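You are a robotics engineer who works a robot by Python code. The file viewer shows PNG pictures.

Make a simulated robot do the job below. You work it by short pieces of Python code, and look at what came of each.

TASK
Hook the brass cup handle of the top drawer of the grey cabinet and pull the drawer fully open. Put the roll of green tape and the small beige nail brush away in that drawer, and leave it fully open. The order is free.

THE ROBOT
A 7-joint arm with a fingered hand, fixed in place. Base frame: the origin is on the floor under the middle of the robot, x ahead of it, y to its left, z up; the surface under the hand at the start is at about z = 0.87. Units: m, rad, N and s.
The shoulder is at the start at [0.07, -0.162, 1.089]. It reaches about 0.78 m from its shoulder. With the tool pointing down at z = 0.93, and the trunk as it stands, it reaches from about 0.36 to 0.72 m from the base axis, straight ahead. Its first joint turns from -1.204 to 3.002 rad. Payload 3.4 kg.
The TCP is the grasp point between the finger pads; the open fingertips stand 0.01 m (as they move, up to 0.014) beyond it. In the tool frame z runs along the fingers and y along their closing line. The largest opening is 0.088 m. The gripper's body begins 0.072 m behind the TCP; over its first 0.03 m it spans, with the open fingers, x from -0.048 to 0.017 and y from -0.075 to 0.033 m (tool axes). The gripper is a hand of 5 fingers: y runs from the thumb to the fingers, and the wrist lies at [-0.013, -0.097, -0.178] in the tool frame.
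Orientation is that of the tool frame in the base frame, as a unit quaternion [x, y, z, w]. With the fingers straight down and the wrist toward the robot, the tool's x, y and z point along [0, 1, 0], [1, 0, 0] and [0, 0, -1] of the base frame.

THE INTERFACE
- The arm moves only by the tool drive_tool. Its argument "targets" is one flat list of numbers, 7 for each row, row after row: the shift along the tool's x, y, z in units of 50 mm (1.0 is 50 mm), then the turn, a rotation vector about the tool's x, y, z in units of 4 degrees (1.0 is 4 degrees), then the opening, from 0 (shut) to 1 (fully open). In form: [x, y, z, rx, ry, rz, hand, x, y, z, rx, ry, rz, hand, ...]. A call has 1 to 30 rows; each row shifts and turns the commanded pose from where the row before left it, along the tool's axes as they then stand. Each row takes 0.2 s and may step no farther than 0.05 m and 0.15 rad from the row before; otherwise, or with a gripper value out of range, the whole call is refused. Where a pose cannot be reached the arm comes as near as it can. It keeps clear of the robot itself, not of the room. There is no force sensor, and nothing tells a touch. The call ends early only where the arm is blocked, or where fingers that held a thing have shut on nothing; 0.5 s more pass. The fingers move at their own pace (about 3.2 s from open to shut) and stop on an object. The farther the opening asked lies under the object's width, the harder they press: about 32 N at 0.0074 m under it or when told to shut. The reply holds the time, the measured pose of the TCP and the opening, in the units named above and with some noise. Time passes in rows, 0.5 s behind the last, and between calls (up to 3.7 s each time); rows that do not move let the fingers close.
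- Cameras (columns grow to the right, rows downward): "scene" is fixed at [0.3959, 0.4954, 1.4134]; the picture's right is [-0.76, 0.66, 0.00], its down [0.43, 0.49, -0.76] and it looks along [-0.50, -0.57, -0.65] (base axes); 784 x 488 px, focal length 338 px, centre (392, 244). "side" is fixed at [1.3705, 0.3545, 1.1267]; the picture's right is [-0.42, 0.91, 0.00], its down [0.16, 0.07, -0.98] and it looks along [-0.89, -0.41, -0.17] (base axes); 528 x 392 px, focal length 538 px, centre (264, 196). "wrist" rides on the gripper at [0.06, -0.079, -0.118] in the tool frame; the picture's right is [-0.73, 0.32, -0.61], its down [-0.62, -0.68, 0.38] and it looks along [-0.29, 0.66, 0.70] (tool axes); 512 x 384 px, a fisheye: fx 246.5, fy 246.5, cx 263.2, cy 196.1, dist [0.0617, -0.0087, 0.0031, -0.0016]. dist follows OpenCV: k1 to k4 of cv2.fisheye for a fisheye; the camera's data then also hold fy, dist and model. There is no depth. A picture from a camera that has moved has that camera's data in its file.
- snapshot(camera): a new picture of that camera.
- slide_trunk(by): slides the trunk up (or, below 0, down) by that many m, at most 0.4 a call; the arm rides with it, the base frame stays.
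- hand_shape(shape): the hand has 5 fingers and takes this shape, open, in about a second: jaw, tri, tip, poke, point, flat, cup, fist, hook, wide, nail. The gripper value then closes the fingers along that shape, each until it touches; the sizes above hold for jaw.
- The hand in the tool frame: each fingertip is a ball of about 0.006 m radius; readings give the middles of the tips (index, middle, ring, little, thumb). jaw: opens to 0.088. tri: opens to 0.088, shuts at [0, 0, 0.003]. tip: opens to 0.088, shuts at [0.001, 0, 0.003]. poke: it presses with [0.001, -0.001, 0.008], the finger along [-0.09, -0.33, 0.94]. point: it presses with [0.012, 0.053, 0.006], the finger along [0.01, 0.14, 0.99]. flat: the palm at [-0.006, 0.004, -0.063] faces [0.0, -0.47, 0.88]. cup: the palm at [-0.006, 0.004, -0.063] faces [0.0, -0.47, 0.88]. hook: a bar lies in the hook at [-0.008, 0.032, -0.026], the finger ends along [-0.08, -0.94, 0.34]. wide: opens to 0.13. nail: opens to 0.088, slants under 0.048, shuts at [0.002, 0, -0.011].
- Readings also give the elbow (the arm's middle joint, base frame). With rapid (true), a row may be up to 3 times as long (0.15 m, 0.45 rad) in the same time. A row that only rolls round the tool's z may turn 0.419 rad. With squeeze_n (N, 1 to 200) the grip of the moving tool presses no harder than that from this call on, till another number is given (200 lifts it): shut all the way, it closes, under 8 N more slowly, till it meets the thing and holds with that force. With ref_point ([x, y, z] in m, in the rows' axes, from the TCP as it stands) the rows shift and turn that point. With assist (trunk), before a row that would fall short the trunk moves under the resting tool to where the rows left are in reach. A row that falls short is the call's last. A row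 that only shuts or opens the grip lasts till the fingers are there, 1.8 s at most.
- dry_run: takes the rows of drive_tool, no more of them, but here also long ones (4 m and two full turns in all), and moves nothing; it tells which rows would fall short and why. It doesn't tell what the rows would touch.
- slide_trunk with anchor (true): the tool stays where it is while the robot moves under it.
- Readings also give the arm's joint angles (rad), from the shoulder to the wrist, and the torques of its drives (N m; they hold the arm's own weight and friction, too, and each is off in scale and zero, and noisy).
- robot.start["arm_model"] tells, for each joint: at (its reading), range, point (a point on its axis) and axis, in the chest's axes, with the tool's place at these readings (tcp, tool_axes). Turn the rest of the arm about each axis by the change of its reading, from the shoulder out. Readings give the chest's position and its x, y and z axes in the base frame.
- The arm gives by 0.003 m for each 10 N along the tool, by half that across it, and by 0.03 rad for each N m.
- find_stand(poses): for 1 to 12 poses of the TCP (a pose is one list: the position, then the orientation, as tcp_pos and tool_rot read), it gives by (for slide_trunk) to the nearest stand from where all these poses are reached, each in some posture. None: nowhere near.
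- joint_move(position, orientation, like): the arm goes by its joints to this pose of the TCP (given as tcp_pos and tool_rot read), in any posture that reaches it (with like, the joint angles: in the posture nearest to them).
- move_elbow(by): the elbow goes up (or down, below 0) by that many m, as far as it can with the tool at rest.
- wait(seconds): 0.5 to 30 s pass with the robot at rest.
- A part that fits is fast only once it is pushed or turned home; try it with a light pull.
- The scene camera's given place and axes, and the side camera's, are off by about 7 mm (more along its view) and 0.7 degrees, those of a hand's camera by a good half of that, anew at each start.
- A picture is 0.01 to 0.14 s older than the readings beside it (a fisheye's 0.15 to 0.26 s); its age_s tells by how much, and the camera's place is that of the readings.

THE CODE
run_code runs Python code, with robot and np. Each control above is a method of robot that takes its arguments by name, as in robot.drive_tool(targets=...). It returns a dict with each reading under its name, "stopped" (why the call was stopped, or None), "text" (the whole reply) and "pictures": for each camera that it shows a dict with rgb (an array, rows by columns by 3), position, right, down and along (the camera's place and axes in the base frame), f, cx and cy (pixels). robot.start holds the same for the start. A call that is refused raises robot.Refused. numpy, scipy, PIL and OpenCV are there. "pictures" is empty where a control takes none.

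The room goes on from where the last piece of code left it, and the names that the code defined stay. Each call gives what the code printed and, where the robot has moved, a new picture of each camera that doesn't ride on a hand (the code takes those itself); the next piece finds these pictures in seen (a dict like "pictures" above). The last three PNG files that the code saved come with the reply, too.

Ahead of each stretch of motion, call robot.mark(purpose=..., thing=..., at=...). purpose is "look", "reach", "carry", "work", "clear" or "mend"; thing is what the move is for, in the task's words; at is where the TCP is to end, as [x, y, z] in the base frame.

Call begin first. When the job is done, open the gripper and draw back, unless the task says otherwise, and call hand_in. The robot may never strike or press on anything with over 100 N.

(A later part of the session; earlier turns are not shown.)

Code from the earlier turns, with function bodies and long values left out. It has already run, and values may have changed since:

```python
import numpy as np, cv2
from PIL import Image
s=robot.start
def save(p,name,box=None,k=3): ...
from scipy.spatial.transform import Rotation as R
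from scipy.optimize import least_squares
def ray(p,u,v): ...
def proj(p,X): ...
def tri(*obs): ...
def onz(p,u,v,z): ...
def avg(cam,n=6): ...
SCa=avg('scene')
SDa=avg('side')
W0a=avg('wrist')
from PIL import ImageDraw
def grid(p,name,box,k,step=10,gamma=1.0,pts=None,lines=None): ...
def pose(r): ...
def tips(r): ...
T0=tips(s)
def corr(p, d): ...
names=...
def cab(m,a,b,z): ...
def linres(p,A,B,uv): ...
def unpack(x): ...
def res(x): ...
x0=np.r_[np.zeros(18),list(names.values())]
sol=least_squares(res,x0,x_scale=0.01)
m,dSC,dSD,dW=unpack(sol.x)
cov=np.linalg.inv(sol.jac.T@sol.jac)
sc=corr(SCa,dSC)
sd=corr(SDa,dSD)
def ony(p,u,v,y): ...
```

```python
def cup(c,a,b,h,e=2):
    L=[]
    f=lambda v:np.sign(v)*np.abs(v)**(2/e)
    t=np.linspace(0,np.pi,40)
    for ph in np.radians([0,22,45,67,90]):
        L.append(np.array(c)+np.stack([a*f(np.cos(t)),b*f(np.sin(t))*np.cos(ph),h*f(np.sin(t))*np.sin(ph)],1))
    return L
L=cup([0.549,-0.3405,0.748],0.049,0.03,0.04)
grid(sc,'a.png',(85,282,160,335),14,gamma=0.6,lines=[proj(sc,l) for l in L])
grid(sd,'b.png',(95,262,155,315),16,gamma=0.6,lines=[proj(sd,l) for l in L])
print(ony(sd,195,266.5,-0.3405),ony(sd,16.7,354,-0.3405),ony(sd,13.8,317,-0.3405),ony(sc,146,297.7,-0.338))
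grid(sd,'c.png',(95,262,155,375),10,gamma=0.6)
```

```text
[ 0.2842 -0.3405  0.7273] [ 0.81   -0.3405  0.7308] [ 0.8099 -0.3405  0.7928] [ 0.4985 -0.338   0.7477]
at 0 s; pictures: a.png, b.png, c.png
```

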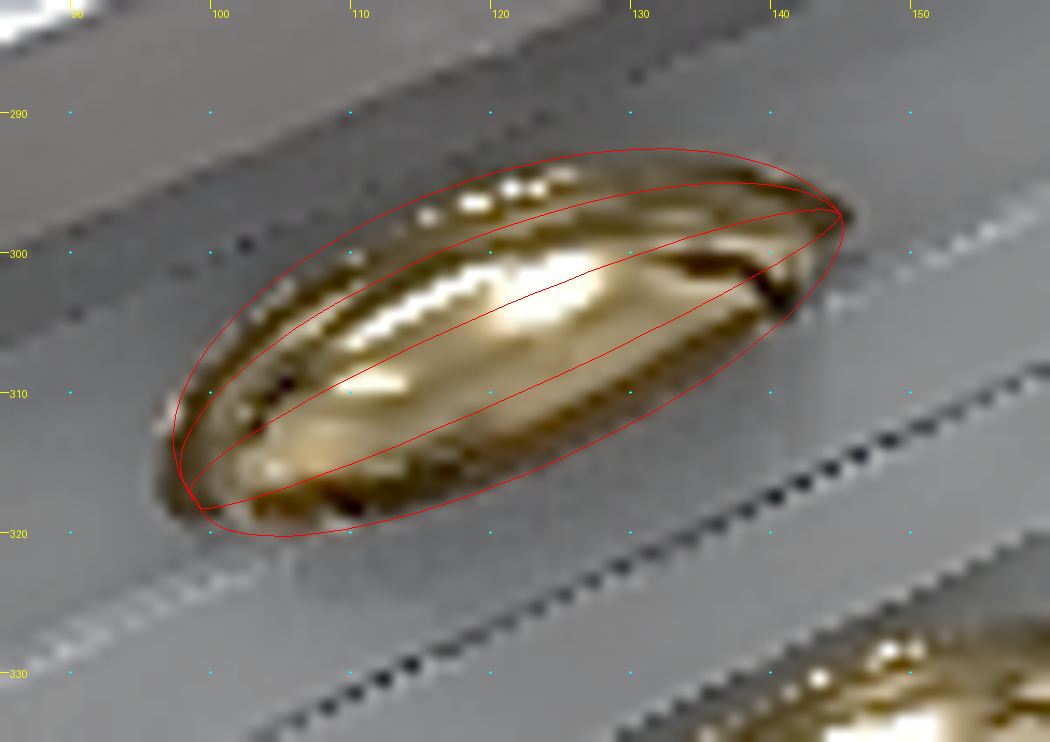

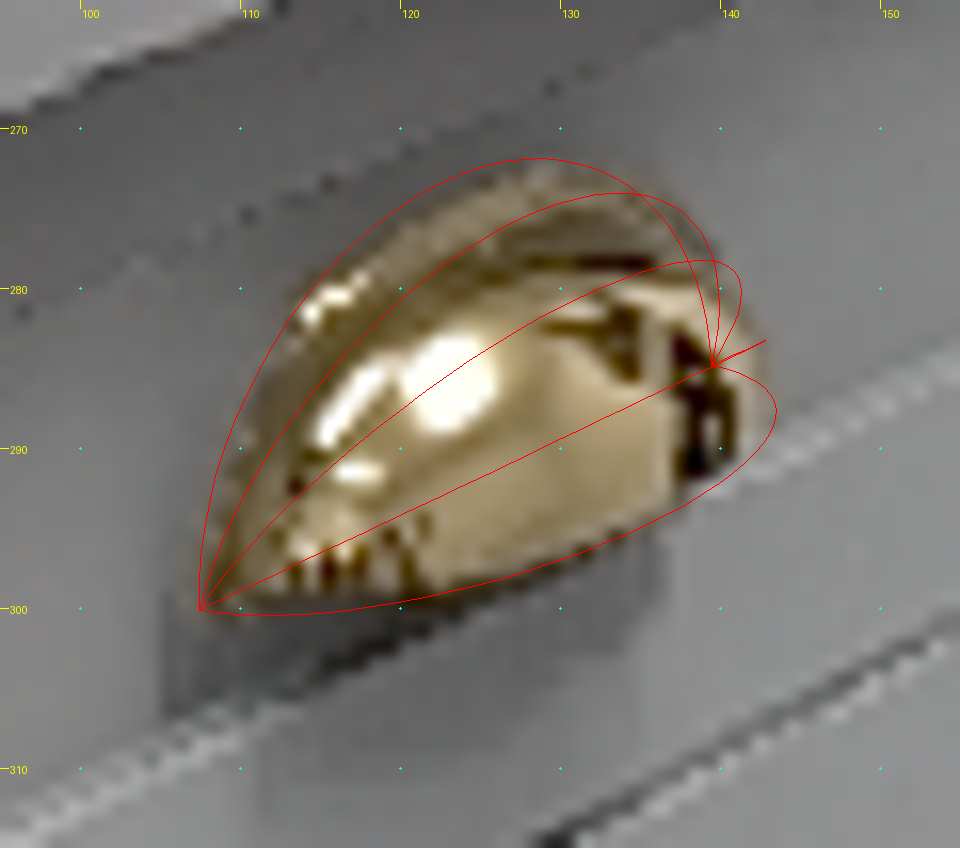

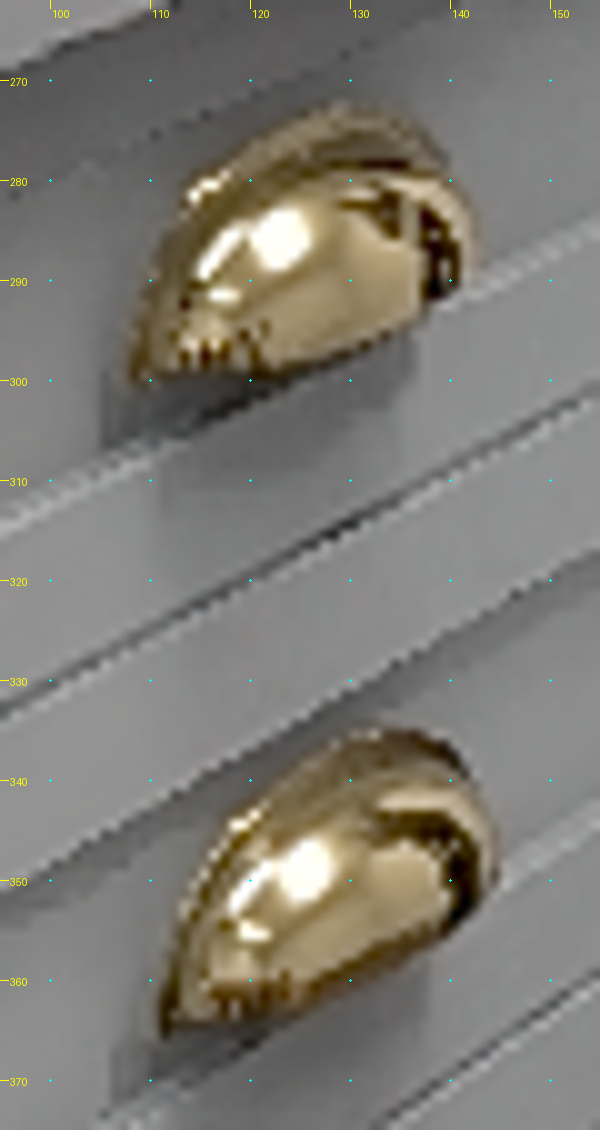

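```python
robot.mark(purpose='reach',thing='brass cup handle of the top drawer',at=[0.55,-0.33,0.76])
r=robot.hand_shape(shape='hook'); print(r['text'])
SC1=corr(avg('scene'),dSC);SD1=corr(avg('side'),dSD);W1=corr(avg('wrist'),dW)
T1=tips(r); r1=r
grid(SC1,'a.png',(100,60,200,170),10,gamma=0.7,pts=proj(SC1,T1))
grid(SD1,'b.png',(105,40,205,140),10,gamma=0.7,pts=proj(SD1,T1))
grid(W1,'c.png',(130,80,450,384),3.5,step=20,gamma=0.7,pts=proj(W1,T1))
```

```text
time_s: 1.6
tcp_pos: [0.334, -0.4335, 1.0726]
tool_rot: [0.707, 0.707, 0.001, 0.0]
width: 0.0399
shape: hook
fingertips: [[0.007, 0.0281, -0.0147], [-0.0093, 0.0315, -0.0081], [-0.0244, 0.0306, -0.0109], [-0.0401, 0.0207, -0.0239], [0.0409, 0.0417, -0.0351]]
joint angles: [0.34, 2.564, -0.712, 1.963, -0.361, 0.59, 2.578]
joint torques: [1.61, 8.67, 3.82, -3.71, 0.11, -0.37, -0.02]
elbow: [0.0078, -0.3478, 1.3295]
trunk travel left (down, up): [-0.575, 0.365]
chest position: [-0.0006, -0.0026, 1.0891]
chest axes: [[1.0, 0.0, 0.0004], [0.0, 1.0, 0.0022], [-0.0004, -0.0022, 1.0]]
at 2 s; pictures: scene, side, a.png, b.png, c.png
```

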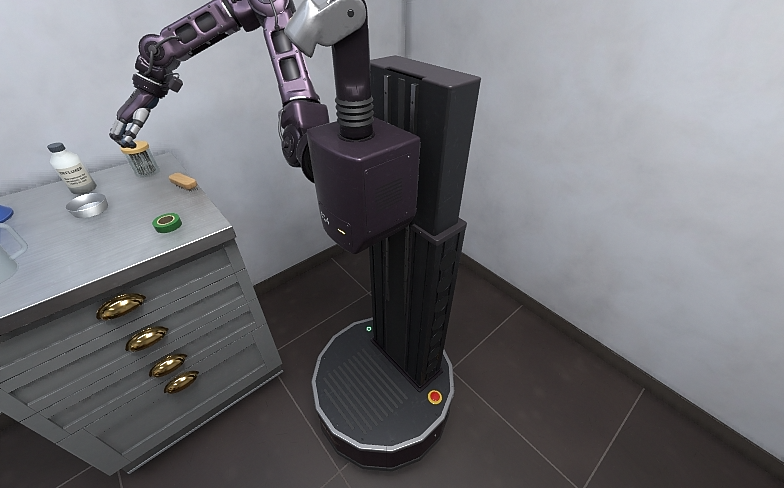

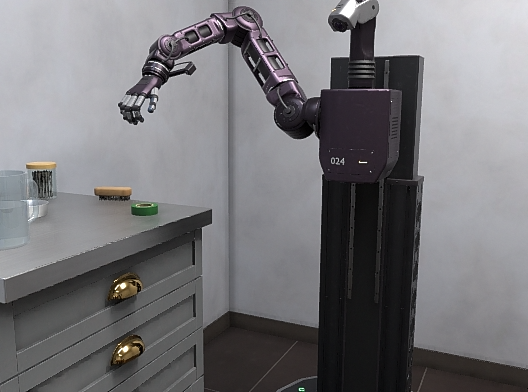

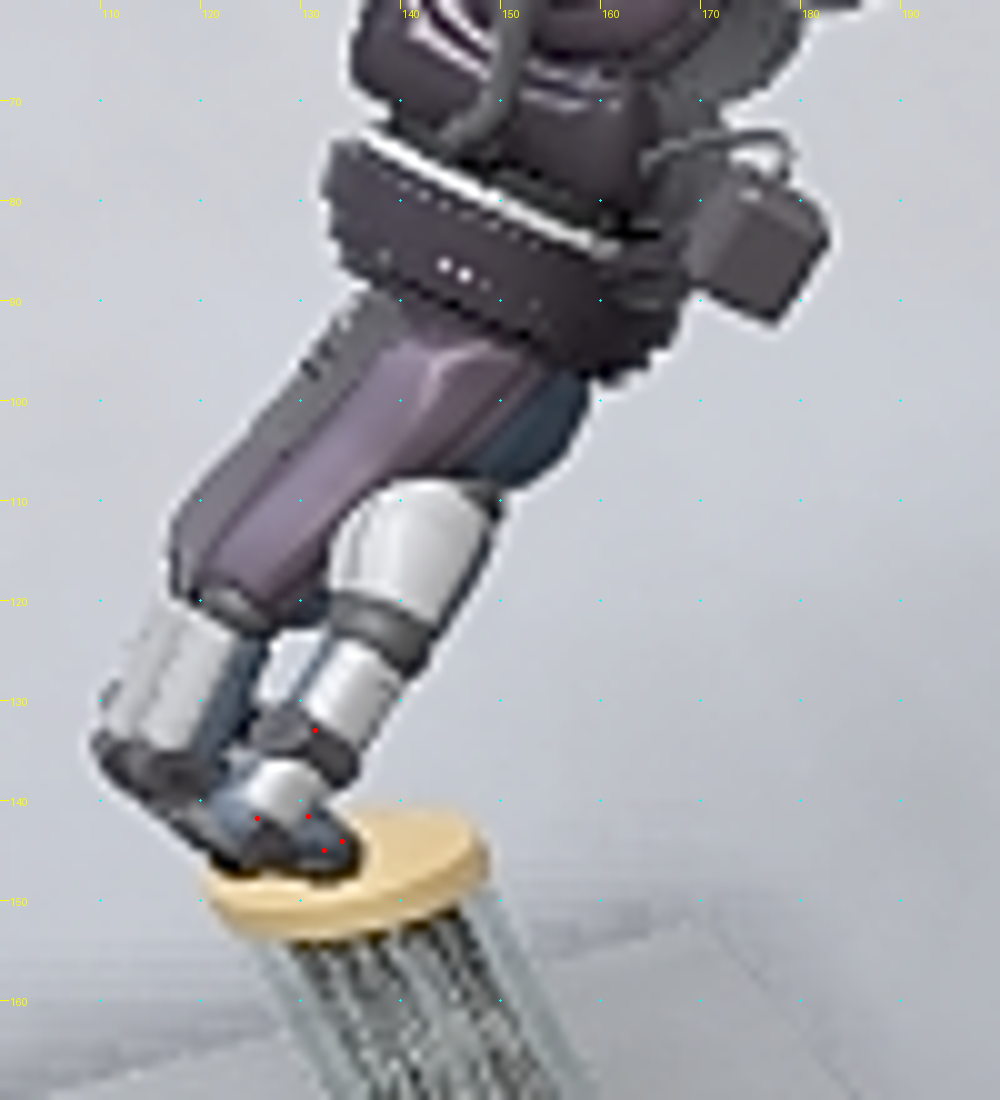

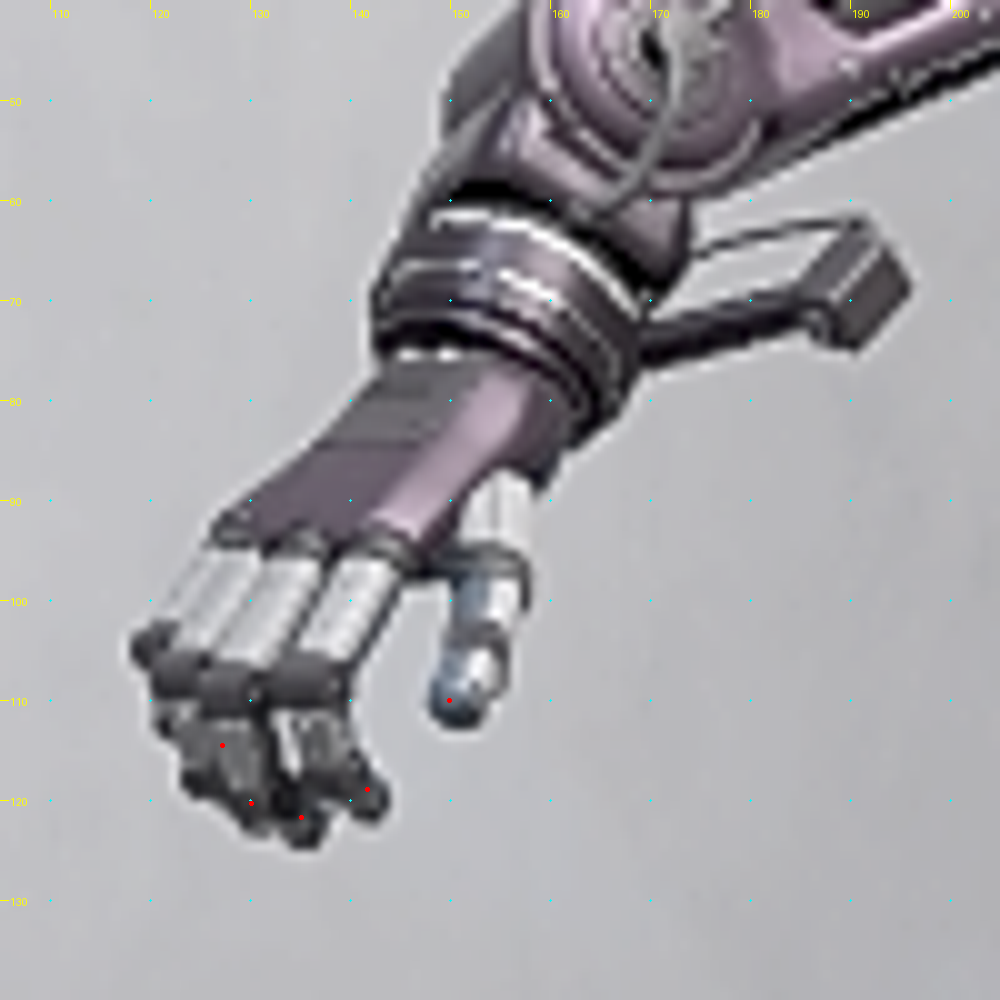

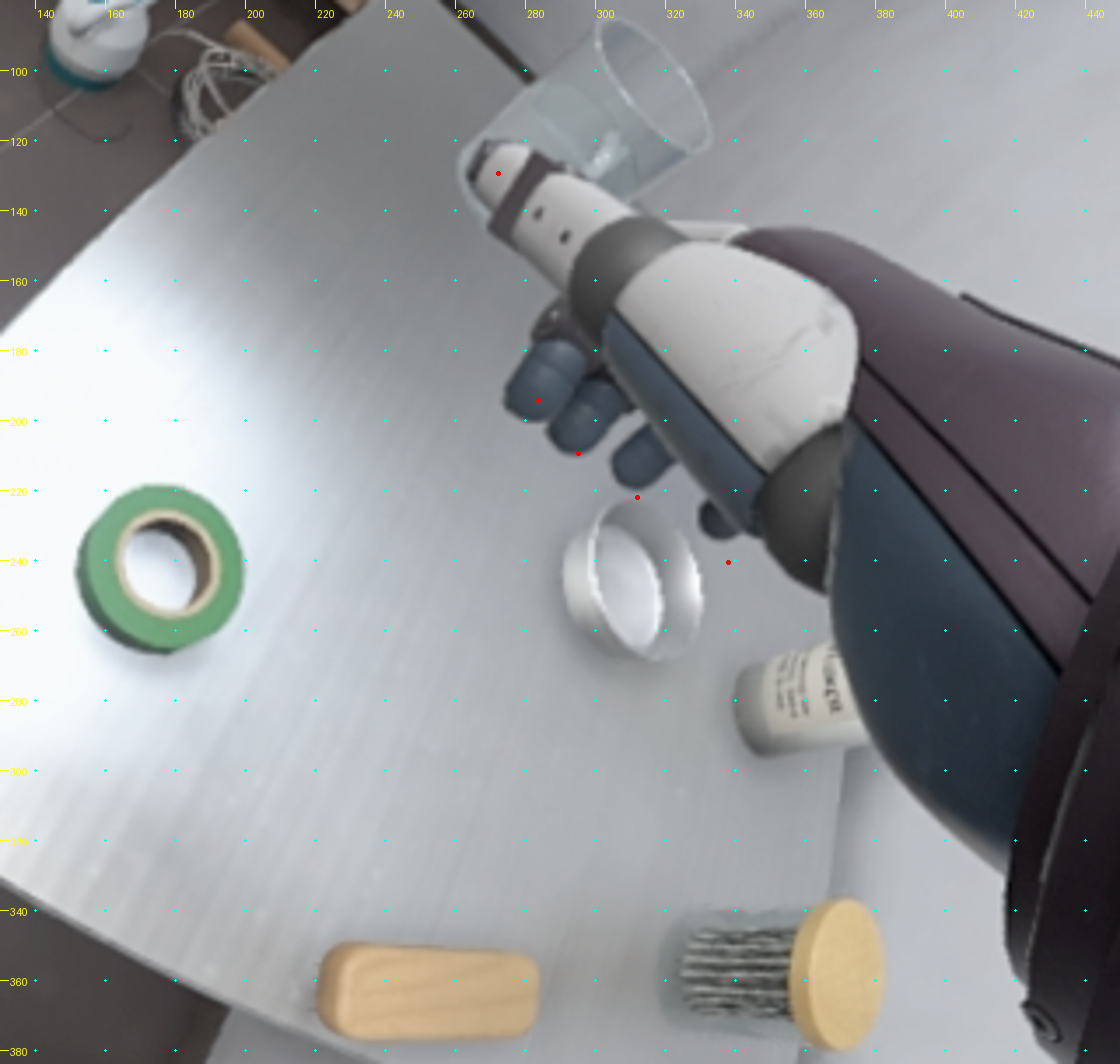

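```python
am=s['arm_model']; Q0=np.array(am['at']); RG=np.array(am['range']); PT=np.array(am['point']); AX=np.array(am['axis']); AX/=np.linalg.norm(AX,axis=1)[:,None]
TCP0=np.array(am['tcp']); TA0=np.array(am['tool_axes']).T
CH=np.array(s['chest position']); CA=np.array(s['chest axes']).T
def rod(a,t):
    K=np.array([[0,-a[2],a[1]],[a[2],0,-a[0]],[-a[1],a[0],0]]); return np.eye(3)+np.sin(t)*K+(1-np.cos(t))*K@K
def fk(q,zc=None):
    M=CA.copy(); t=CH.copy()
    if zc is not None: t[2]=zc
    P=[]
    for i in range(7):
        P.append(M@PT[i]+t)
        Ri=rod(AX[i],q[i]-Q0[i]); t=t+M@(PT[i]-Ri@PT[i]); M=M@Ri
    return M@TCP0+t,M@TA0,np.array(P)
print(fk(np.array(r['joint angles'])))
p1,M1=pose(r1)
tl=lambda X:(M1.T@(X[0]-p1)).round(4)
print('iPIP',tl(tri((SC1,117,137.3),(SD1,135.5,108.3))),'mPIP',tl(tri((SC1,112.3,135.3),(SD1,128,109))),'iMCP',tl(tri((SC1,124.5,120.5),(SD1,143,94.5))))
print('jaw iPIP',tl(tri((sc,126.3,139),(sd,139.5,111))),'iDIP',tl(tri((sc,126.5,148.7),(sd,137.5,120.5))))
print('thumb IP',tl(tri((SC1,130.5,134.5),(SD1,152.7,103.5))),'thumb MCP',tl(tri((SC1,138.5,123),(SD1,154,96.5))))
def ori(yaw,pitch,roll=0):
    B=np.array([[-1,0,0],[0,0,-1],[0,-1,0.]]).T
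    return R.from_euler('z',yaw,degrees=True).as_matrix()@R.from_euler('y',roll,degrees=True).as_matrix()@R.from_euler('x',-pitch,degrees=True).as_matrix()@B
print(ori(30,20,10))
def ik(p,M,q0,zc=None,free=False,mg=0.03):
    def f(x):
        a,B,P=fk(x[:7],x[7] if free else zc)
        return np.r_[(a-p)*10,R.from_matrix(M.T@B).as_rotvec()*2,(x[:7]-q0[:7])*0.003]
    lo=RG[:,0]+mg;hi=RG[:,1]-mg
    if free: lo=np.r_[lo,0.53];hi=np.r_[hi,1.44]
    x0=np.clip(q0[:len(lo)],lo+1e-6,hi-1e-6)
    so=least_squares(f,x0,bounds=(lo,hi),max_nfev=60)
    return so.x,np.linalg.norm(so.fun[:6])
HK=np.array([-0.001,0.030,-0.0115])
rng=np.random.default_rng(0)
import time;t0=time.time()
for d in (0,0.2,0.3,0.4):
  for pitch in (-10,10,30,60):
    H=np.array([0.549,-0.323+d,0.757]); best=None
    for tr in range(6):
        def f(x):
            M=ori(x[8]*57.3,pitch);a,B,P=fk(x[:7],x[7])
            return np.r_[(a+B@HK-H)*20,R.from_matrix(M.T@B).as_rotvec()*4,x[8]*0.2]
        lo=np.r_[RG[:,0]+.04,0.53,0];hi=np.r_[RG[:,1]-.04,1.44,1.8]
        so=least_squares(f,rng.uniform(lo,hi),bounds=(lo,hi),max_nfev=60)
        if best is None or so.cost<best.cost: best=so
    print(d,pitch,'yaw',round(best.x[8]*57.3),best.x[:8].round(2),round(np.linalg.norm(best.fun[:6]),3),fk(best.x[:7],best.x[7])[2][3].round(2))
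print(time.time()-t0)
```

```text
(array([ 0.3348, -0.4315,  1.0738]), array([[-0.0003,  1.    ,  0.0013],
       [ 1.    ,  0.0003, -0.0001],
       [-0.0001,  0.0013, -1.    ]]), array([[ 0.0698, -0.0953,  1.0891],
       [ 0.0698, -0.1619,  1.0891],
       [ 0.0439, -0.2125,  1.1623],
       [ 0.0072, -0.3462,  1.3307],
       [ 0.0821, -0.3913,  1.3189],
       [ 0.2377, -0.4441,  1.2515],
       [ 0.2709, -0.4441,  1.2077]]))
iPIP [ 0.0093  0.0517 -0.0382] mPIP [-0.0078  0.0571 -0.0376] iMCP [ 0.0105  0.0246 -0.0688]
jaw iPIP [ 0.0095  0.0377 -0.0314] iDIP [ 0.0092  0.0459 -0.0108]
thumb IP [ 0.0393  0.0279 -0.0482] thumb MCP [ 0.026   0.004  -0.0637]
[[-0.8529  0.0297  0.5213]
 [-0.4924 -0.3778 -0.7841]
 [ 0.1736 -0.9254  0.3368]]
0 -10 yaw 0 [ 1.21 -0.3   1.88  0.77  0.61  0.85  1.62  1.16] 0.0 [ 0.35 -0.1   1.04]
0 10 yaw 9 [ 0.73  0.01 -0.21  0.51 -0.99 -1.37 -1.28  1.18] 0.002 [ 0.3  -0.16  0.97]
0 30 yaw 0 [ 0.82 -0.35  0.59  0.96  1.06  1.34  1.52  0.99] 0.004 [ 0.3  -0.07  0.8 ]
0 60 yaw 0 [ 1.01 -0.07 -0.01  1.28  1.2   1.34  0.88  0.67] 0.0 [ 0.35 -0.14  0.53]
0.2 -10 yaw 10 [ 1.02 -0.29 -1.12  0.08  0.17 -1.37 -1.07  1.19] 0.012 [ 0.32 -0.05  1.05]
0.2 10 yaw 24 [ 0.87 -0.36 -0.65  0.07 -0.8  -1.37 -1.02  1.18] 0.007 [ 0.3  -0.04  1.02]
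0.2 30 yaw 33 [ 0.41 -0.36 -0.23  0.97  1.45  1.37  1.65  1.09] 0.007 [ 0.21 -0.05  0.84]
0.2 60 yaw 23 [ 0.84 -0.36 -0.34  1.43  1.24  1.37  0.83  0.69] 0.007 [ 0.3  -0.04  0.52]
0.3 -10 yaw 23 [ 1.42 -0.35 -2.53  0.7  -1.54  1.37  2.34  1.12] 0.009 [ 0.35 -0.04  1.06]
0.3 10 yaw 41 [ 2.46 -0.36 -2.53  1.4  -1.3   1.37  2.11  0.76] 0.01 [ 0.27 -0.04  0.97]
0.3 30 yaw 49 [ 0.37 -0.36 -0.56  1.03 -1.54 -1.37 -1.56  1.08] 0.01 [ 0.2  -0.04  0.82]
0.3 60 yaw 43 [ 0.58 -0.36 -0.62  1.4   1.3   1.37  1.12  0.8 ] 0.01 [ 0.24 -0.04  0.58]
0.4 -10 yaw 50 [ 2.   -0.36 -2.27  1.17 -1.49  1.37  2.12  0.92] 0.017 [ 0.33 -0.03  1.02]
0.4 10 yaw 60 [ 2.49 -0.36 -2.26  1.29 -1.45  1.37  1.9   0.71] 0.014 [ 0.25 -0.03  0.93]
0.4 30 yaw 65 [ 0.45 -0.36 -0.88  1.03 -1.31 -1.37 -1.61  1.06] 0.013 [ 0.21 -0.03  0.81]
0.4 60 yaw 61 [ 0.58 -0.36 -0.88  1.28  1.46  1.37  1.29  0.84] 0.014 [ 0.24 -0.03  0.62]
11.18911623954773
at 2 s; pictures: none, as the robot has not moved
```

```python
B0=np.array([[-1,0,0],[0,0,-1],[0,-1,0.]]).T
def ori(yaw,pitch,roll=0):
    return rod([0,1,0],np.radians(roll))@rod([0,0,1],np.radians(yaw))@rod([1,0,0],-np.radians(pitch))@B0
t0=time.time()
for zc in (1.0,1.089,1.16):
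  for d in (0,0.15,0.25,0.3,0.35,0.4):
    H=np.array([0.545,-0.327+d,0.757]); out=[]
    for tr in range(10):
        def f(x):
            M=ori(*(x[7:]*57.3));a,B,P=fk(x[:7],zc)
            return np.r_[(a+B@HK-H)*2000,R.from_matrix(M.T@B).as_rotvec()*400,(x[7:]*57.3-[15,0,0])/[8,12,12]]
        lo=np.r_[RG[:,0]+.05,-1,-1,-1];hi=np.r_[RG[:,1]-.05,1.8,1,1]
        x0=rng.uniform(lo,hi);x0[7:]=[.4,-.1,-.1];x0[:2]=[1.3,-.2]
        so=least_squares(f,x0,bounds=(lo,hi),max_nfev=80)
        out.append(so)
    out.sort(key=lambda o:o.cost); seen_=[]
    for o in out:
        key=(np.sign(o.x[5]),np.sign(o.x[2]))
        if key in seen_ or o.cost>out[0].cost+3: continue
        seen_.append(key)
        print(zc,d,round(o.cost,2),(o.x[7:]*57.3).round(),o.x[:7].round(2),fk(o.x[:7],zc)[2][3].round(2))
print(time.time()-t0)
```

```text
1.0 0 0.03 [16.  2. -2.] [ 0.67 -0.3   0.38  1.52 -1.23 -1.36 -2.32] [ 0.27 -0.08  0.78]
1.0 0 0.04 [15.  3.  0.] [ 0.7  -0.35  0.46  1.48  1.81  1.31  0.82] [ 0.28 -0.07  0.79]
1.0 0 0.14 [17. -6.  1.] [ 1.88  0.5  -2.49  1.51  1.24 -1.36 -0.78] [ 0.34 -0.29  1.06]
1.0 0 1.97 [ 15. -22.  -8.] [ 1.78  0.78 -2.13  1.58 -1.99  1.36  2.25] [ 0.3  -0.36  1.03]
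1.0 0.15 0.25 [17. -8. -1.] [ 1.89  0.1  -2.52  1.43 -1.59  1.36  2.52] [ 0.37 -0.18  1.08]
1.0 0.15 2.28 [ 27.   9. -16.] [ 0.39 -0.35 -0.15  1.58 -1.37 -1.36 -1.87] [ 0.2  -0.05  0.74]
1.0 0.25 0.85 [ 18. -14.  -3.] [ 1.88 -0.1  -2.46  1.29 -1.44  1.35  2.51] [ 0.37 -0.11  1.07]
1.0 0.25 2.96 [ 18. -27. -11.] [ 1.82  0.15 -2.19  1.47  1.45 -1.36 -0.52] [ 0.37 -0.19  1.06]
1.0 0.3 3.29 [ 18. -29. -10.] [ 1.8   0.02 -2.16  1.33  1.54 -1.36 -0.56] [ 0.37 -0.15  1.06]
1.0 0.3 5.75 [ 12. -16. -37.] [ 1.91 -0.28 -2.52  1.47 -1.74  1.36 -2.95] [ 0.35 -0.06  1.07]
1.0 0.35 8.26 [ 14. -45. -19.] [ 1.86  0.05 -2.17  1.44  1.54 -1.1  -0.39] [ 0.37 -0.15  1.07]
1.0 0.35 9.94 [  5. -34. -38.] [ 1.81 -0.04 -2.17  1.57 -2.    1.36 -2.95] [ 0.37 -0.13  1.06]
1.0 0.4 4.41 [ 17. -34.  -9.] [ 1.87 -0.35 -2.45  0.95  2.07 -1.19 -0.75] [ 0.35 -0.04  1.06]
1.0 0.4 4.74 [ 19. -35.  -9.] [ 1.84 -0.29 -2.33  0.99 -1.21  1.22  2.42] [ 0.35 -0.05  1.06]
1.089 0 0.0 [15. -0.  0.] [ 0.65 -0.35  0.58  1.3  -1.35 -1.15 -2.14] [ 0.27 -0.07  0.87]
1.089 0 0.0 [15. -0.  0.] [ 0.61 -0.28  0.46  1.3   1.89  1.24  1.02] [ 0.26 -0.09  0.86]
1.089 0 0.0 [15.  0.  0.] [ 1.61  0.38 -2.51  1.3   1.13 -1.34 -0.63] [ 0.36 -0.26  1.08]
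1.089 0.15 0.11 [16. -6. -0.] [ 1.63  0.04 -2.52  1.22  1.43 -1.36 -0.58] [ 0.38 -0.16  1.08]
1.089 0.15 2.4 [  8. -13.  20.] [ 1.43 -0.35  2.52  0.5  -0.01  1.36  1.62] [ 0.36 -0.07  1.03]
1.089 0.25 0.39 [ 17. -10.  -2.] [ 1.6  -0.19 -2.52  1.03 -1.54  1.36  2.53] [ 0.37 -0.09  1.07]
1.089 0.25 0.41 [ 17. -10.  -3.] [ 1.6  -0.19 -2.52  1.05  1.58 -1.36 -0.58] [ 0.37 -0.09  1.08]
1.089 0.3 1.07 [ 19. -16.  -0.] [ 1.57 -0.25 -2.43  0.89 -1.47  1.36  2.39] [ 0.36 -0.07  1.07]
1.089 0.35 1.5 [ 19. -19.  -7.] [ 1.53 -0.35 -2.41  0.81  1.62 -1.36 -0.65] [ 0.35 -0.04  1.06]
1.089 0.4 3.22 [ 19. -28. -11.] [ 1.48 -0.35 -2.19  0.76 -1.69  1.36  2.5 ] [ 0.35 -0.03  1.05]
1.089 0.4 3.23 [ 19. -28. -11.] [ 1.48 -0.35 -2.19  0.76  1.45 -1.36 -0.65] [ 0.35 -0.03  1.05]
1.16 0 0.0 [15. -0.  0.] [ 0.53 -0.    0.01  1.05  2.23  1.36  1.39] [ 0.25 -0.16  0.91]
1.16 0 0.0 [15.  0.  0.] [ 1.31  0.39 -2.25  1.05  0.92 -1.36 -0.72] [ 0.35 -0.26  1.07]
1.16 0 0.07 [16. -4. -0.] [ 1.29  0.46 -2.12  1.1  -2.28  1.36  2.36] [ 0.34 -0.28  1.07]
1.16 0 0.14 [18.  1. -5.] [ 0.54 -0.29  0.55  1.15 -1.36 -0.97 -1.88] [ 0.25 -0.09  0.92]
1.16 0.15 0.02 [15. -2.  0.] [ 1.37 -0.03 -2.51  0.9  -1.8   1.36  2.51] [ 0.37 -0.13  1.07]
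1.16 0.15 0.07 [17.  0. -3.] [ 0.55 -0.35  0.09  0.95  1.84  1.36  1.58] [ 0.25 -0.06  0.93]
1.16 0.15 0.56 [ 17. -12.  -3.] [ 1.37  0.16 -2.25  1.1   1.13 -1.36 -0.61] [ 0.37 -0.19  1.08]
1.16 0.15 0.87 [17. 13. -8.] [ 0.58 -0.35  0.07  0.7  -1.57 -1.36 -1.23] [ 0.25 -0.06  0.93]
1.16 0.25 0.46 [ 17. -11.  -2.] [ 1.34 -0.19 -2.42  0.76  1.4  -1.36 -0.67] [ 0.36 -0.08  1.07]
1.16 0.25 2.52 [ 14. -25.  10.] [ 1.19 -0.35  2.52  0.1   0.07  1.36  1.76] [ 0.34 -0.07  1.03]
1.16 0.25 2.57 [ 29.   0. -17.] [ 0.43 -0.35 -0.34  0.94  1.88  1.36  1.88] [ 0.21 -0.05  0.91]
1.16 0.3 4.02 [ 27. -14. -25.] [ 0.42 -0.35 -0.44  1.06  2.11  1.36  1.87] [ 0.21 -0.04  0.91]
1.16 0.3 4.02 [ 28. -14. -24.] [ 0.42 -0.35 -0.44  1.06 -1.03 -1.36 -1.27] [ 0.21 -0.04  0.91]
1.16 0.3 5.6 [ 14. -39.   8.] [ 1.22 -0.35  2.52  0.08  0.32  1.33  1.7 ] [ 0.34 -0.07  1.04]
1.16 0.35 1.83 [ 19. -20.  -9.] [ 1.23 -0.35 -2.18  0.54 -1.92  1.36  2.43] [ 0.33 -0.03  1.05]
1.16 0.35 1.83 [ 19. -20.  -9.] [ 1.23 -0.35 -2.18  0.54  1.22 -1.36 -0.71] [ 0.33 -0.03  1.05]
1.16 0.4 3.86 [ 20. -29. -15.] [ 1.15 -0.35 -1.82  0.56  0.87 -1.36 -0.7 ] [ 0.32 -0.03  1.04]
30.162710905075073
at 2 s; pictures: none, as the robot has not moved
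```

```python
from scipy.spatial.transform import Slerp
def rows_from(p,M,wps):
    rows=[]
    for (q,N,g) in wps:
        rows+=list(M.T@(q-p)/0.05)+list(np.degrees(R.from_matrix(M.T@N).as_rotvec())/4)+[g]
        p,M=q,N
    return [float(v) for v in rows]
def at(H,M,ref=None): return np.array(H)-M@(HK if ref is None else ref)
Mh=ori(17,-12,0)
qs=np.array(r['joint angles'])
for Hpre in ([0.54,-0.25,0.80],[0.53,-0.22,0.88],[0.52,-0.24,0.96]):
    qg,e=ik(at(Hpre,Mh),Mh,np.array([1.6,0.3,-2.35,1.3,-1.9,1.2,2.4]))
    print(Hpre,qg.round(2),e)
    for t in np.linspace(0,1,11):
        a,B,P=fk(qs+(qg-qs)*t); print('  ',round(t,1),a.round(3),'el',P[3].round(2),'wr',P[5].round(2))
pull=[(0,17,-12,0),(.1,17,-12,0),(.2,17,-13,0),(.25,18,-15,-2),(.3,19,-19,-5),(.35,20,-24,-8),(.4,20,-31,-12)]
wp=[(at([0.5,-0.24,0.96],Mh),Mh,1),(at([0.54,-0.27,0.74],Mh),Mh,1)]+[(at([0.545,-0.327+d,0.757],ori(a,b,c)),ori(a,b,c),1) for d,a,b,c in pull]
dr=robot.dry_run(targets=rows_from(p1,M1,wp)); print(dr)
```

```text
[0.54, -0.25, 0.8] [ 1.75  0.38 -2.39  1.47 -1.84  1.36  2.45] 1.7936948510977425e-06
   0.0 [ 0.335 -0.431  1.074] el [ 0.01 -0.35  1.33] wr [ 0.24 -0.44  1.25]
   0.1 [ 0.311 -0.455  1.009] el [-0.01 -0.4   1.28] wr [ 0.22 -0.49  1.19]
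   0.2 [ 0.301 -0.45   0.935] el [-0.   -0.44  1.21] wr [ 0.23 -0.51  1.11]
   0.3 [ 0.303 -0.422  0.863] el [ 0.02 -0.46  1.15] wr [ 0.26 -0.51  1.04]
   0.4 [ 0.312 -0.38   0.803] el [ 0.07 -0.47  1.1 ] wr [ 0.3  -0.48  0.98]
   0.5 [ 0.326 -0.336  0.757] el [ 0.12 -0.47  1.06] wr [ 0.35 -0.43  0.93]
   0.6 [ 0.345 -0.301  0.728] el [ 0.18 -0.45  1.04] wr [ 0.4  -0.37  0.91]
   0.7 [ 0.373 -0.28   0.715] el [ 0.24 -0.41  1.04] wr [ 0.44 -0.3   0.91]
   0.8 [ 0.416 -0.274  0.723] el [ 0.3  -0.37  1.05] wr [ 0.47 -0.23  0.91]
   0.9 [ 0.475 -0.273  0.758] el [ 0.34 -0.32  1.08] wr [ 0.5  -0.17  0.93]
   1.0 [ 0.544 -0.267  0.827] el [ 0.36 -0.26  1.12] wr [ 0.51 -0.12  0.96]
[0.53, -0.22, 0.88] [ 2.    0.31 -2.46  1.59 -1.63  1.38  2.44] 2.846292648185966e-06
   0.0 [ 0.335 -0.431  1.074] el [ 0.01 -0.35  1.33] wr [ 0.24 -0.44  1.25]
   0.1 [ 0.312 -0.447  1.011] el [-0.01 -0.4   1.27] wr [ 0.22 -0.49  1.19]
   0.2 [ 0.307 -0.432  0.94 ] el [-0.01 -0.44  1.21] wr [ 0.23 -0.51  1.11]
   0.3 [ 0.316 -0.392  0.876] el [ 0.02 -0.46  1.14] wr [ 0.26 -0.5   1.04]
   0.4 [ 0.331 -0.339  0.827] el [ 0.07 -0.47  1.09] wr [ 0.31 -0.46  0.99]
   0.5 [ 0.348 -0.287  0.793] el [ 0.13 -0.46  1.06] wr [ 0.37 -0.4   0.96]
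   0.6 [ 0.366 -0.246  0.775] el [ 0.2  -0.44  1.05] wr [ 0.42 -0.33  0.95]
   0.7 [ 0.39  -0.225  0.77 ] el [ 0.26 -0.4   1.07] wr [ 0.46 -0.26  0.96]
   0.8 [ 0.427 -0.223  0.785] el [ 0.31 -0.36  1.1 ] wr [ 0.48 -0.19  0.98]
   0.9 [ 0.478 -0.231  0.828] el [ 0.34 -0.3   1.14] wr [ 0.5  -0.13  1.01]
   1.0 [ 0.534 -0.237  0.907] el [ 0.35 -0.24  1.19] wr [ 0.5  -0.09  1.04]
[0.52, -0.24, 0.96] [ 2.24  0.34 -2.53  1.67 -1.5   1.38  2.32] 3.962152544041129e-06
   0.0 [ 0.335 -0.431  1.074] el [ 0.01 -0.35  1.33] wr [ 0.24 -0.44  1.25]
   0.1 [ 0.312 -0.444  1.015] el [-0.02 -0.4   1.27] wr [ 0.22 -0.49  1.19]
   0.2 [ 0.31  -0.425  0.95 ] el [-0.01 -0.44  1.2 ] wr [ 0.23 -0.51  1.12]
   0.3 [ 0.324 -0.382  0.893] el [ 0.02 -0.46  1.14] wr [ 0.26 -0.49  1.05]
   0.4 [ 0.343 -0.326  0.852] el [ 0.07 -0.47  1.09] wr [ 0.32 -0.46  1.01]
   0.5 [ 0.363 -0.273  0.828] el [ 0.13 -0.47  1.07] wr [ 0.37 -0.4   0.99]
   0.6 [ 0.382 -0.234  0.817] el [ 0.2  -0.44  1.07] wr [ 0.42 -0.33  0.99]
   0.7 [ 0.405 -0.216  0.821] el [ 0.26 -0.41  1.1 ] wr [ 0.46 -0.26  1.01]
   0.8 [ 0.439 -0.22   0.844] el [ 0.3  -0.36  1.14] wr [ 0.48 -0.2   1.04]
   0.9 [ 0.482 -0.238  0.896] el [ 0.32 -0.31  1.2 ] wr [ 0.49 -0.15  1.08]
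   1.0 [ 0.524 -0.257  0.987] el [ 0.32 -0.25  1.25] wr [ 0.49 -0.11  1.12]
{'stopped': None, 'text': 'would fall short: row 1, 2, 3, 4, 5, 6, 7, 8, 9 (row 1: joint 2, 6 at its end (1 is at the shoulder); short by 0.042 m and 0.349 rad; another posture of the arm reaches the last pose; with assist the robot looks for a place from which the rows are in reach)\nfingertips at the last pose, as now bent (base frame): [[0.537, 0.073, 0.756], [0.554, 0.075, 0.754], [0.566, 0.081, 0.761], [0.576, 0.092, 0.776], [0.497, 0.084, 0.749]]', 'would fall short': 'row 1, 2, 3, 4, 5, 6, 7, 8, 9 (row 1: joint 2, 6 at its end (1 is at the shoulder); short by 0.042 m and 0.349 rad; another posture of the arm reaches the last pose; with assist the robot looks for a place from which the rows are in reach)', 'fingertips at the last pose, as now bent (base frame)': [[0.537, 0.073, 0.756], [0.554, 0.075, 0.754], [0.566, 0.081, 0.761], [0.576, 0.092, 0.776], [0.497, 0.084, 0.749]], 'pictures': {}}
at 2 s; pictures: scene, side
```

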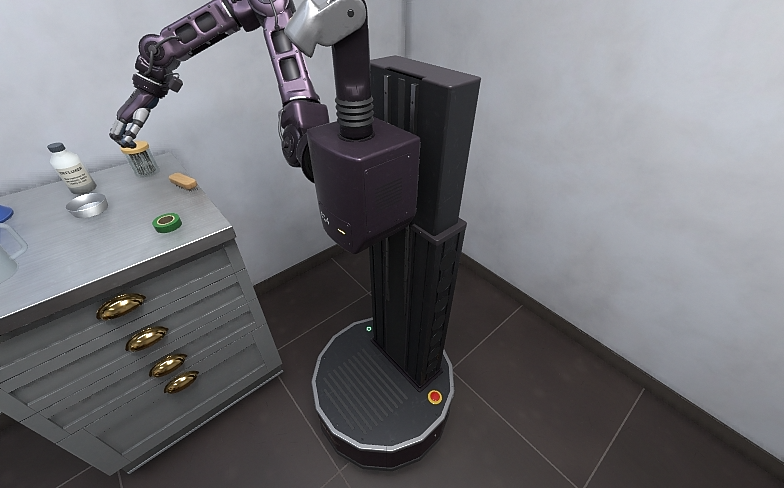

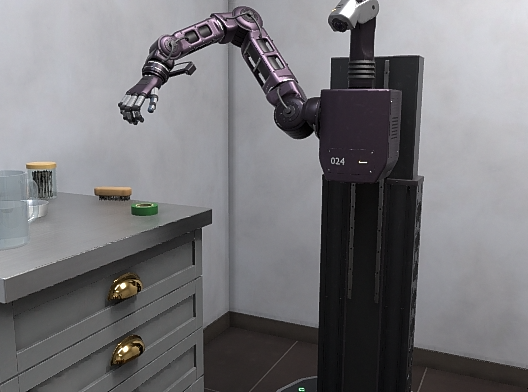

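```python
HP=np.array([[0,0.03,-0.01],[0.041,0.042,-0.035],[-0.04,0.045,-0.04],[0,0.055,-0.035],[0.065,-0.085,-0.125],[-0.013,-0.048,-0.112],[-0.013,-0.097,-0.178]])
HR=np.array([.008,.008,.008,.008,.022,.042,.045])
def dbox(X,lo,hi):
    X=np.atleast_2d(X);c=(np.array(lo)+hi)/2;h=(np.array(hi)-lo)/2;q=np.abs(X-c)-h
    return np.linalg.norm(np.maximum(q,0),axis=1)+np.minimum(q.max(1),0)
Hpre=np.array([0.535,-0.265,0.745])
qpre,e=ik(at(Hpre,Mh),Mh,np.array([1.6,0.3,-2.35,1.3,-1.9,1.2,2.4]));print(qpre)
def path(qg,n=10):
    return [qs+(qg-qs)*t for t in np.linspace(0,1,n+1)]+[qg+(qpre-qg)*t for t in np.linspace(0,1,n+1)[1:]]
def f(qg):
    F=[fk(q) for q in path(qg)]; r=[]
    for i in range(1,len(F)):
        r+=list((F[i][0]-F[i-1][0])*10)+list(R.from_matrix(F[i-1][1].T@F[i][1]).as_rotvec()*1.5)
        X=F[i][0]+HP@F[i][1].T
        cl=(dbox(X,[0.25,-0.9,0],[0.85,-0.31,0.87])-HR).min()
        r.append(100*max(0,(0.11 if i<=11 else 0.04)-cl))
    zs=[a[0][2] for a in F[:11]]
    r.append(100*max(0,min(zs[0],zs[-1])-0.025-min(zs)))
    r.append(100*max(0,0.99-zs[-1]))
    return np.r_[r,(qg-qs)*0.15,(qg-qpre)*0.15]
lo=RG[:,0]+.1;hi=RG[:,1]-.1;hi[1]=1.05
for tr in range(4):
    so=least_squares(f,np.clip((qs+qpre)/2+rng.normal(0,.4,7),lo+.01,hi-.01),bounds=(lo,hi),max_nfev=60)
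    print(so.cost,so.x.round(2))
    if tr==0 or so.cost<bs.cost: bs=so
qg=bs.x
for q in path(qg):
    a,B,P=fk(q);print(q.round(2),a.round(3),'z',B[:,2].round(2),'y',B[:,1].round(2),'el',P[3].round(2),'wr',P[5].round(2))
```

```text
[ 1.6282  0.3785 -2.4179  1.3912 -1.9155  1.2811  2.4832]
3.2696688652314823 [ 2.36  1.05 -2.46  2.26  0.38 -0.22  1.24]
1.7721738685743293 [ 1.31  1.05 -0.9   1.42 -1.41  1.31  2.54]
1.7721738672712486 [ 1.31  1.05 -0.9   1.42 -1.41  1.31  2.54]
2.105008194025731 [ 1.84  1.05 -1.53  2.17 -1.1   1.31  2.9 ]
[ 0.34  2.56 -0.71  1.96 -0.36  0.59  2.58] [ 0.335 -0.431  1.074] z [ 0. -0. -1.] y [1. 0. 0.] el [ 0.01 -0.35  1.33] wr [ 0.24 -0.44  1.25]
[ 0.44  2.41 -0.73  1.91 -0.47  0.66  2.57] [ 0.337 -0.44   1.059] z [ 0.03  0.05 -1.  ] y [1.   0.07 0.03] el [-0.   -0.38  1.3 ] wr [ 0.24 -0.47  1.23]
[ 0.53  2.26 -0.75  1.85 -0.57  0.73  2.57] [ 0.345 -0.445  1.041] z [ 0.05  0.1  -0.99] y [0.99 0.15 0.06] el [-0.   -0.41  1.26] wr [ 0.24 -0.49  1.21]
[ 0.63  2.11 -0.77  1.8  -0.68  0.81  2.57] [ 0.358 -0.445  1.023] z [ 0.06  0.14 -0.99] y [0.97 0.22 0.09] el [ 0.   -0.44  1.22] wr [ 0.26 -0.5   1.19]
[ 0.73  1.96 -0.79  1.75 -0.78  0.88  2.56] [ 0.377 -0.439  1.005] z [ 0.07  0.16 -0.98] y [0.94 0.3  0.12] el [ 0.02 -0.46  1.18] wr [ 0.28 -0.51  1.17]
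[ 0.83  1.81 -0.8   1.69 -0.89  0.95  2.56] [ 0.401 -0.428  0.989] z [ 0.08  0.18 -0.98] y [0.91 0.39 0.14] el [ 0.04 -0.47  1.14] wr [ 0.3  -0.51  1.15]
[ 0.92  1.66 -0.82  1.64 -0.99  1.02  2.56] [ 0.43  -0.411  0.978] z [ 0.08  0.18 -0.98] y [0.87 0.47 0.16] el [ 0.08 -0.47  1.11] wr [ 0.34 -0.5   1.14]
[ 1.02  1.5  -0.84  1.58 -1.1   1.1   2.55] [ 0.461 -0.388  0.973] z [ 0.09  0.17 -0.98] y [0.82 0.55 0.17] el [ 0.12 -0.47  1.08] wr [ 0.37 -0.48  1.13]
[ 1.12  1.35 -0.86  1.53 -1.2   1.17  2.55] [ 0.494 -0.359  0.974] z [ 0.1   0.14 -0.99] y [0.76 0.63 0.17] el [ 0.16 -0.46  1.07] wr [ 0.41 -0.46  1.13]
[ 1.22  1.2  -0.88  1.47 -1.31  1.24  2.54] [ 0.526 -0.326  0.982] z [ 0.11  0.1  -0.99] y [0.69 0.71 0.15] el [ 0.2  -0.44  1.06] wr [ 0.45 -0.42  1.14]
[ 1.31  1.05 -0.9   1.42 -1.41  1.31  2.54] [ 0.555 -0.289  0.998] z [ 0.13  0.04 -0.99] y [0.62 0.77 0.12] el [ 0.24 -0.42  1.06] wr [ 0.48 -0.38  1.16]
[ 1.35  0.98 -1.05  1.42 -1.46  1.31  2.53] [ 0.559 -0.264  0.954] z [ 0.06 -0.06 -1.  ] y [ 0.57  0.82 -0.02] el [ 0.26 -0.41  1.06] wr [ 0.5  -0.34  1.13]
[ 1.38  0.92 -1.2   1.41 -1.51  1.31  2.53] [ 0.558 -0.244  0.914] z [-0.   -0.17 -0.99] y [ 0.51  0.85 -0.15] el [ 0.28 -0.39  1.06] wr [ 0.52 -0.3   1.1 ]
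[ 1.41  0.85 -1.35  1.41 -1.56  1.3   2.52] [ 0.553 -0.229  0.877] z [-0.04 -0.3  -0.95] y [ 0.43  0.86 -0.29] el [ 0.29 -0.38  1.06] wr [ 0.53 -0.26  1.08]
[ 1.44  0.78 -1.51  1.41 -1.61  1.3   2.52] [ 0.547 -0.22   0.844] z [-0.06 -0.43 -0.9 ] y [ 0.34  0.84 -0.42] el [ 0.31 -0.36  1.06] wr [ 0.54 -0.23  1.05]
[ 1.47  0.71 -1.66  1.4  -1.66  1.3   2.51] [ 0.54  -0.217  0.816] z [-0.05 -0.55 -0.83] y [ 0.25  0.8  -0.55] el [ 0.32 -0.34  1.06] wr [ 0.54 -0.2   1.02]
[ 1.5   0.65 -1.81  1.4  -1.71  1.29  2.51] [ 0.534 -0.221  0.794] z [-0.01 -0.67 -0.74] y [ 0.16  0.73 -0.67] el [ 0.33 -0.33  1.06] wr [ 0.53 -0.17  0.99]
[ 1.53  0.58 -1.96  1.4  -1.77  1.29  2.5 ] [ 0.53  -0.23   0.777] z [ 0.04 -0.78 -0.63] y [ 0.08  0.63 -0.77] el [ 0.34 -0.31  1.07] wr [ 0.53 -0.15  0.97]
[ 1.57  0.51 -2.11  1.4  -1.82  1.29  2.49] [ 0.529 -0.245  0.768] z [ 0.11 -0.86 -0.5 ] y [ 0.02  0.51 -0.86] el [ 0.35 -0.29  1.07] wr [ 0.52 -0.14  0.94]
[ 1.6   0.45 -2.27  1.39 -1.87  1.28  2.49] [ 0.532 -0.262  0.766] z [ 0.2  -0.91 -0.36] y [-0.03  0.36 -0.93] el [ 0.36 -0.28  1.08] wr [ 0.51 -0.13  0.92]
[ 1.63  0.38 -2.42  1.39 -1.92  1.28  2.48] [ 0.539 -0.282  0.772] z [ 0.29 -0.94 -0.21] y [-0.06  0.2  -0.98] el [ 0.36 -0.26  1.08] wr [ 0.51 -0.13  0.9 ]
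at 2 s; pictures: none, as the robot has not moved
```

```python
pg,Mg,_=fk(qg)
robot.mark(purpose='reach',thing='brass cup handle of the top drawer',at=[0.545,-0.33,0.77])
try:
    r=robot.joint_move(position=[float(v) for v in pg],orientation=[float(v) for v in R.from_matrix(Mg).as_quat()],like=[float(v) for v in qg]); print(r['text'])
except robot.Refused as e: print('refused',e)
W2=corr(avg('wrist'),dW); r2=r
grid(W2,'c.png',(0,0,512,384),2,step=20,gamma=0.8,pts=proj(W2,tips(r)))
pc,Mc=pg,R.from_matrix(Mg).as_matrix()
wp=[(fk(q)[0],R.from_matrix(fk(q)[1]).as_matrix(),1) for q in path(qg)[11:]]+[(at([0.545,-0.327+d,0.757],ori(a,b,c)),ori(a,b,c),1) for d,a,b,c in pull]
print(robot.dry_run(targets=rows_from(pc,Mc,wp))['text'])
```

```text
time_s: 4.5
tcp_pos: [0.5562, -0.2896, 0.9967]
tool_rot: [0.336, 0.939, 0.042, 0.054]
width: 0.0399
shape: hook
fingertips: [[0.007, 0.028, -0.0148], [-0.0093, 0.0309, -0.0079], [-0.0247, 0.026, -0.0123], [-0.0388, 0.018, -0.0262], [0.0421, 0.0403, -0.0355]]
joint angles: [1.328, 1.052, -0.918, 1.419, -1.408, 1.306, 2.545]
joint torques: [9.78, 2.72, 5.87, 0.63, 0.28, -0.59, 0.03]
elbow: [0.2409, -0.4192, 1.0657]
trunk travel left (down, up): [-0.575, 0.365]
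chest position: [0.0006, -0.0026, 1.0884]
chest axes: [[1.0, 0.0, -0.0008], [0.0, 1.0, 0.0023], [0.0008, -0.0023, 1.0]]
every row is in reach
fingertips at the last pose, as now bent (base frame): [[0.537, 0.071, 0.758], [0.554, 0.073, 0.756], [0.565, 0.08, 0.766], [0.574, 0.092, 0.781], [0.496, 0.082, 0.75]]
at 5 s; pictures: scene, side, c.png
```

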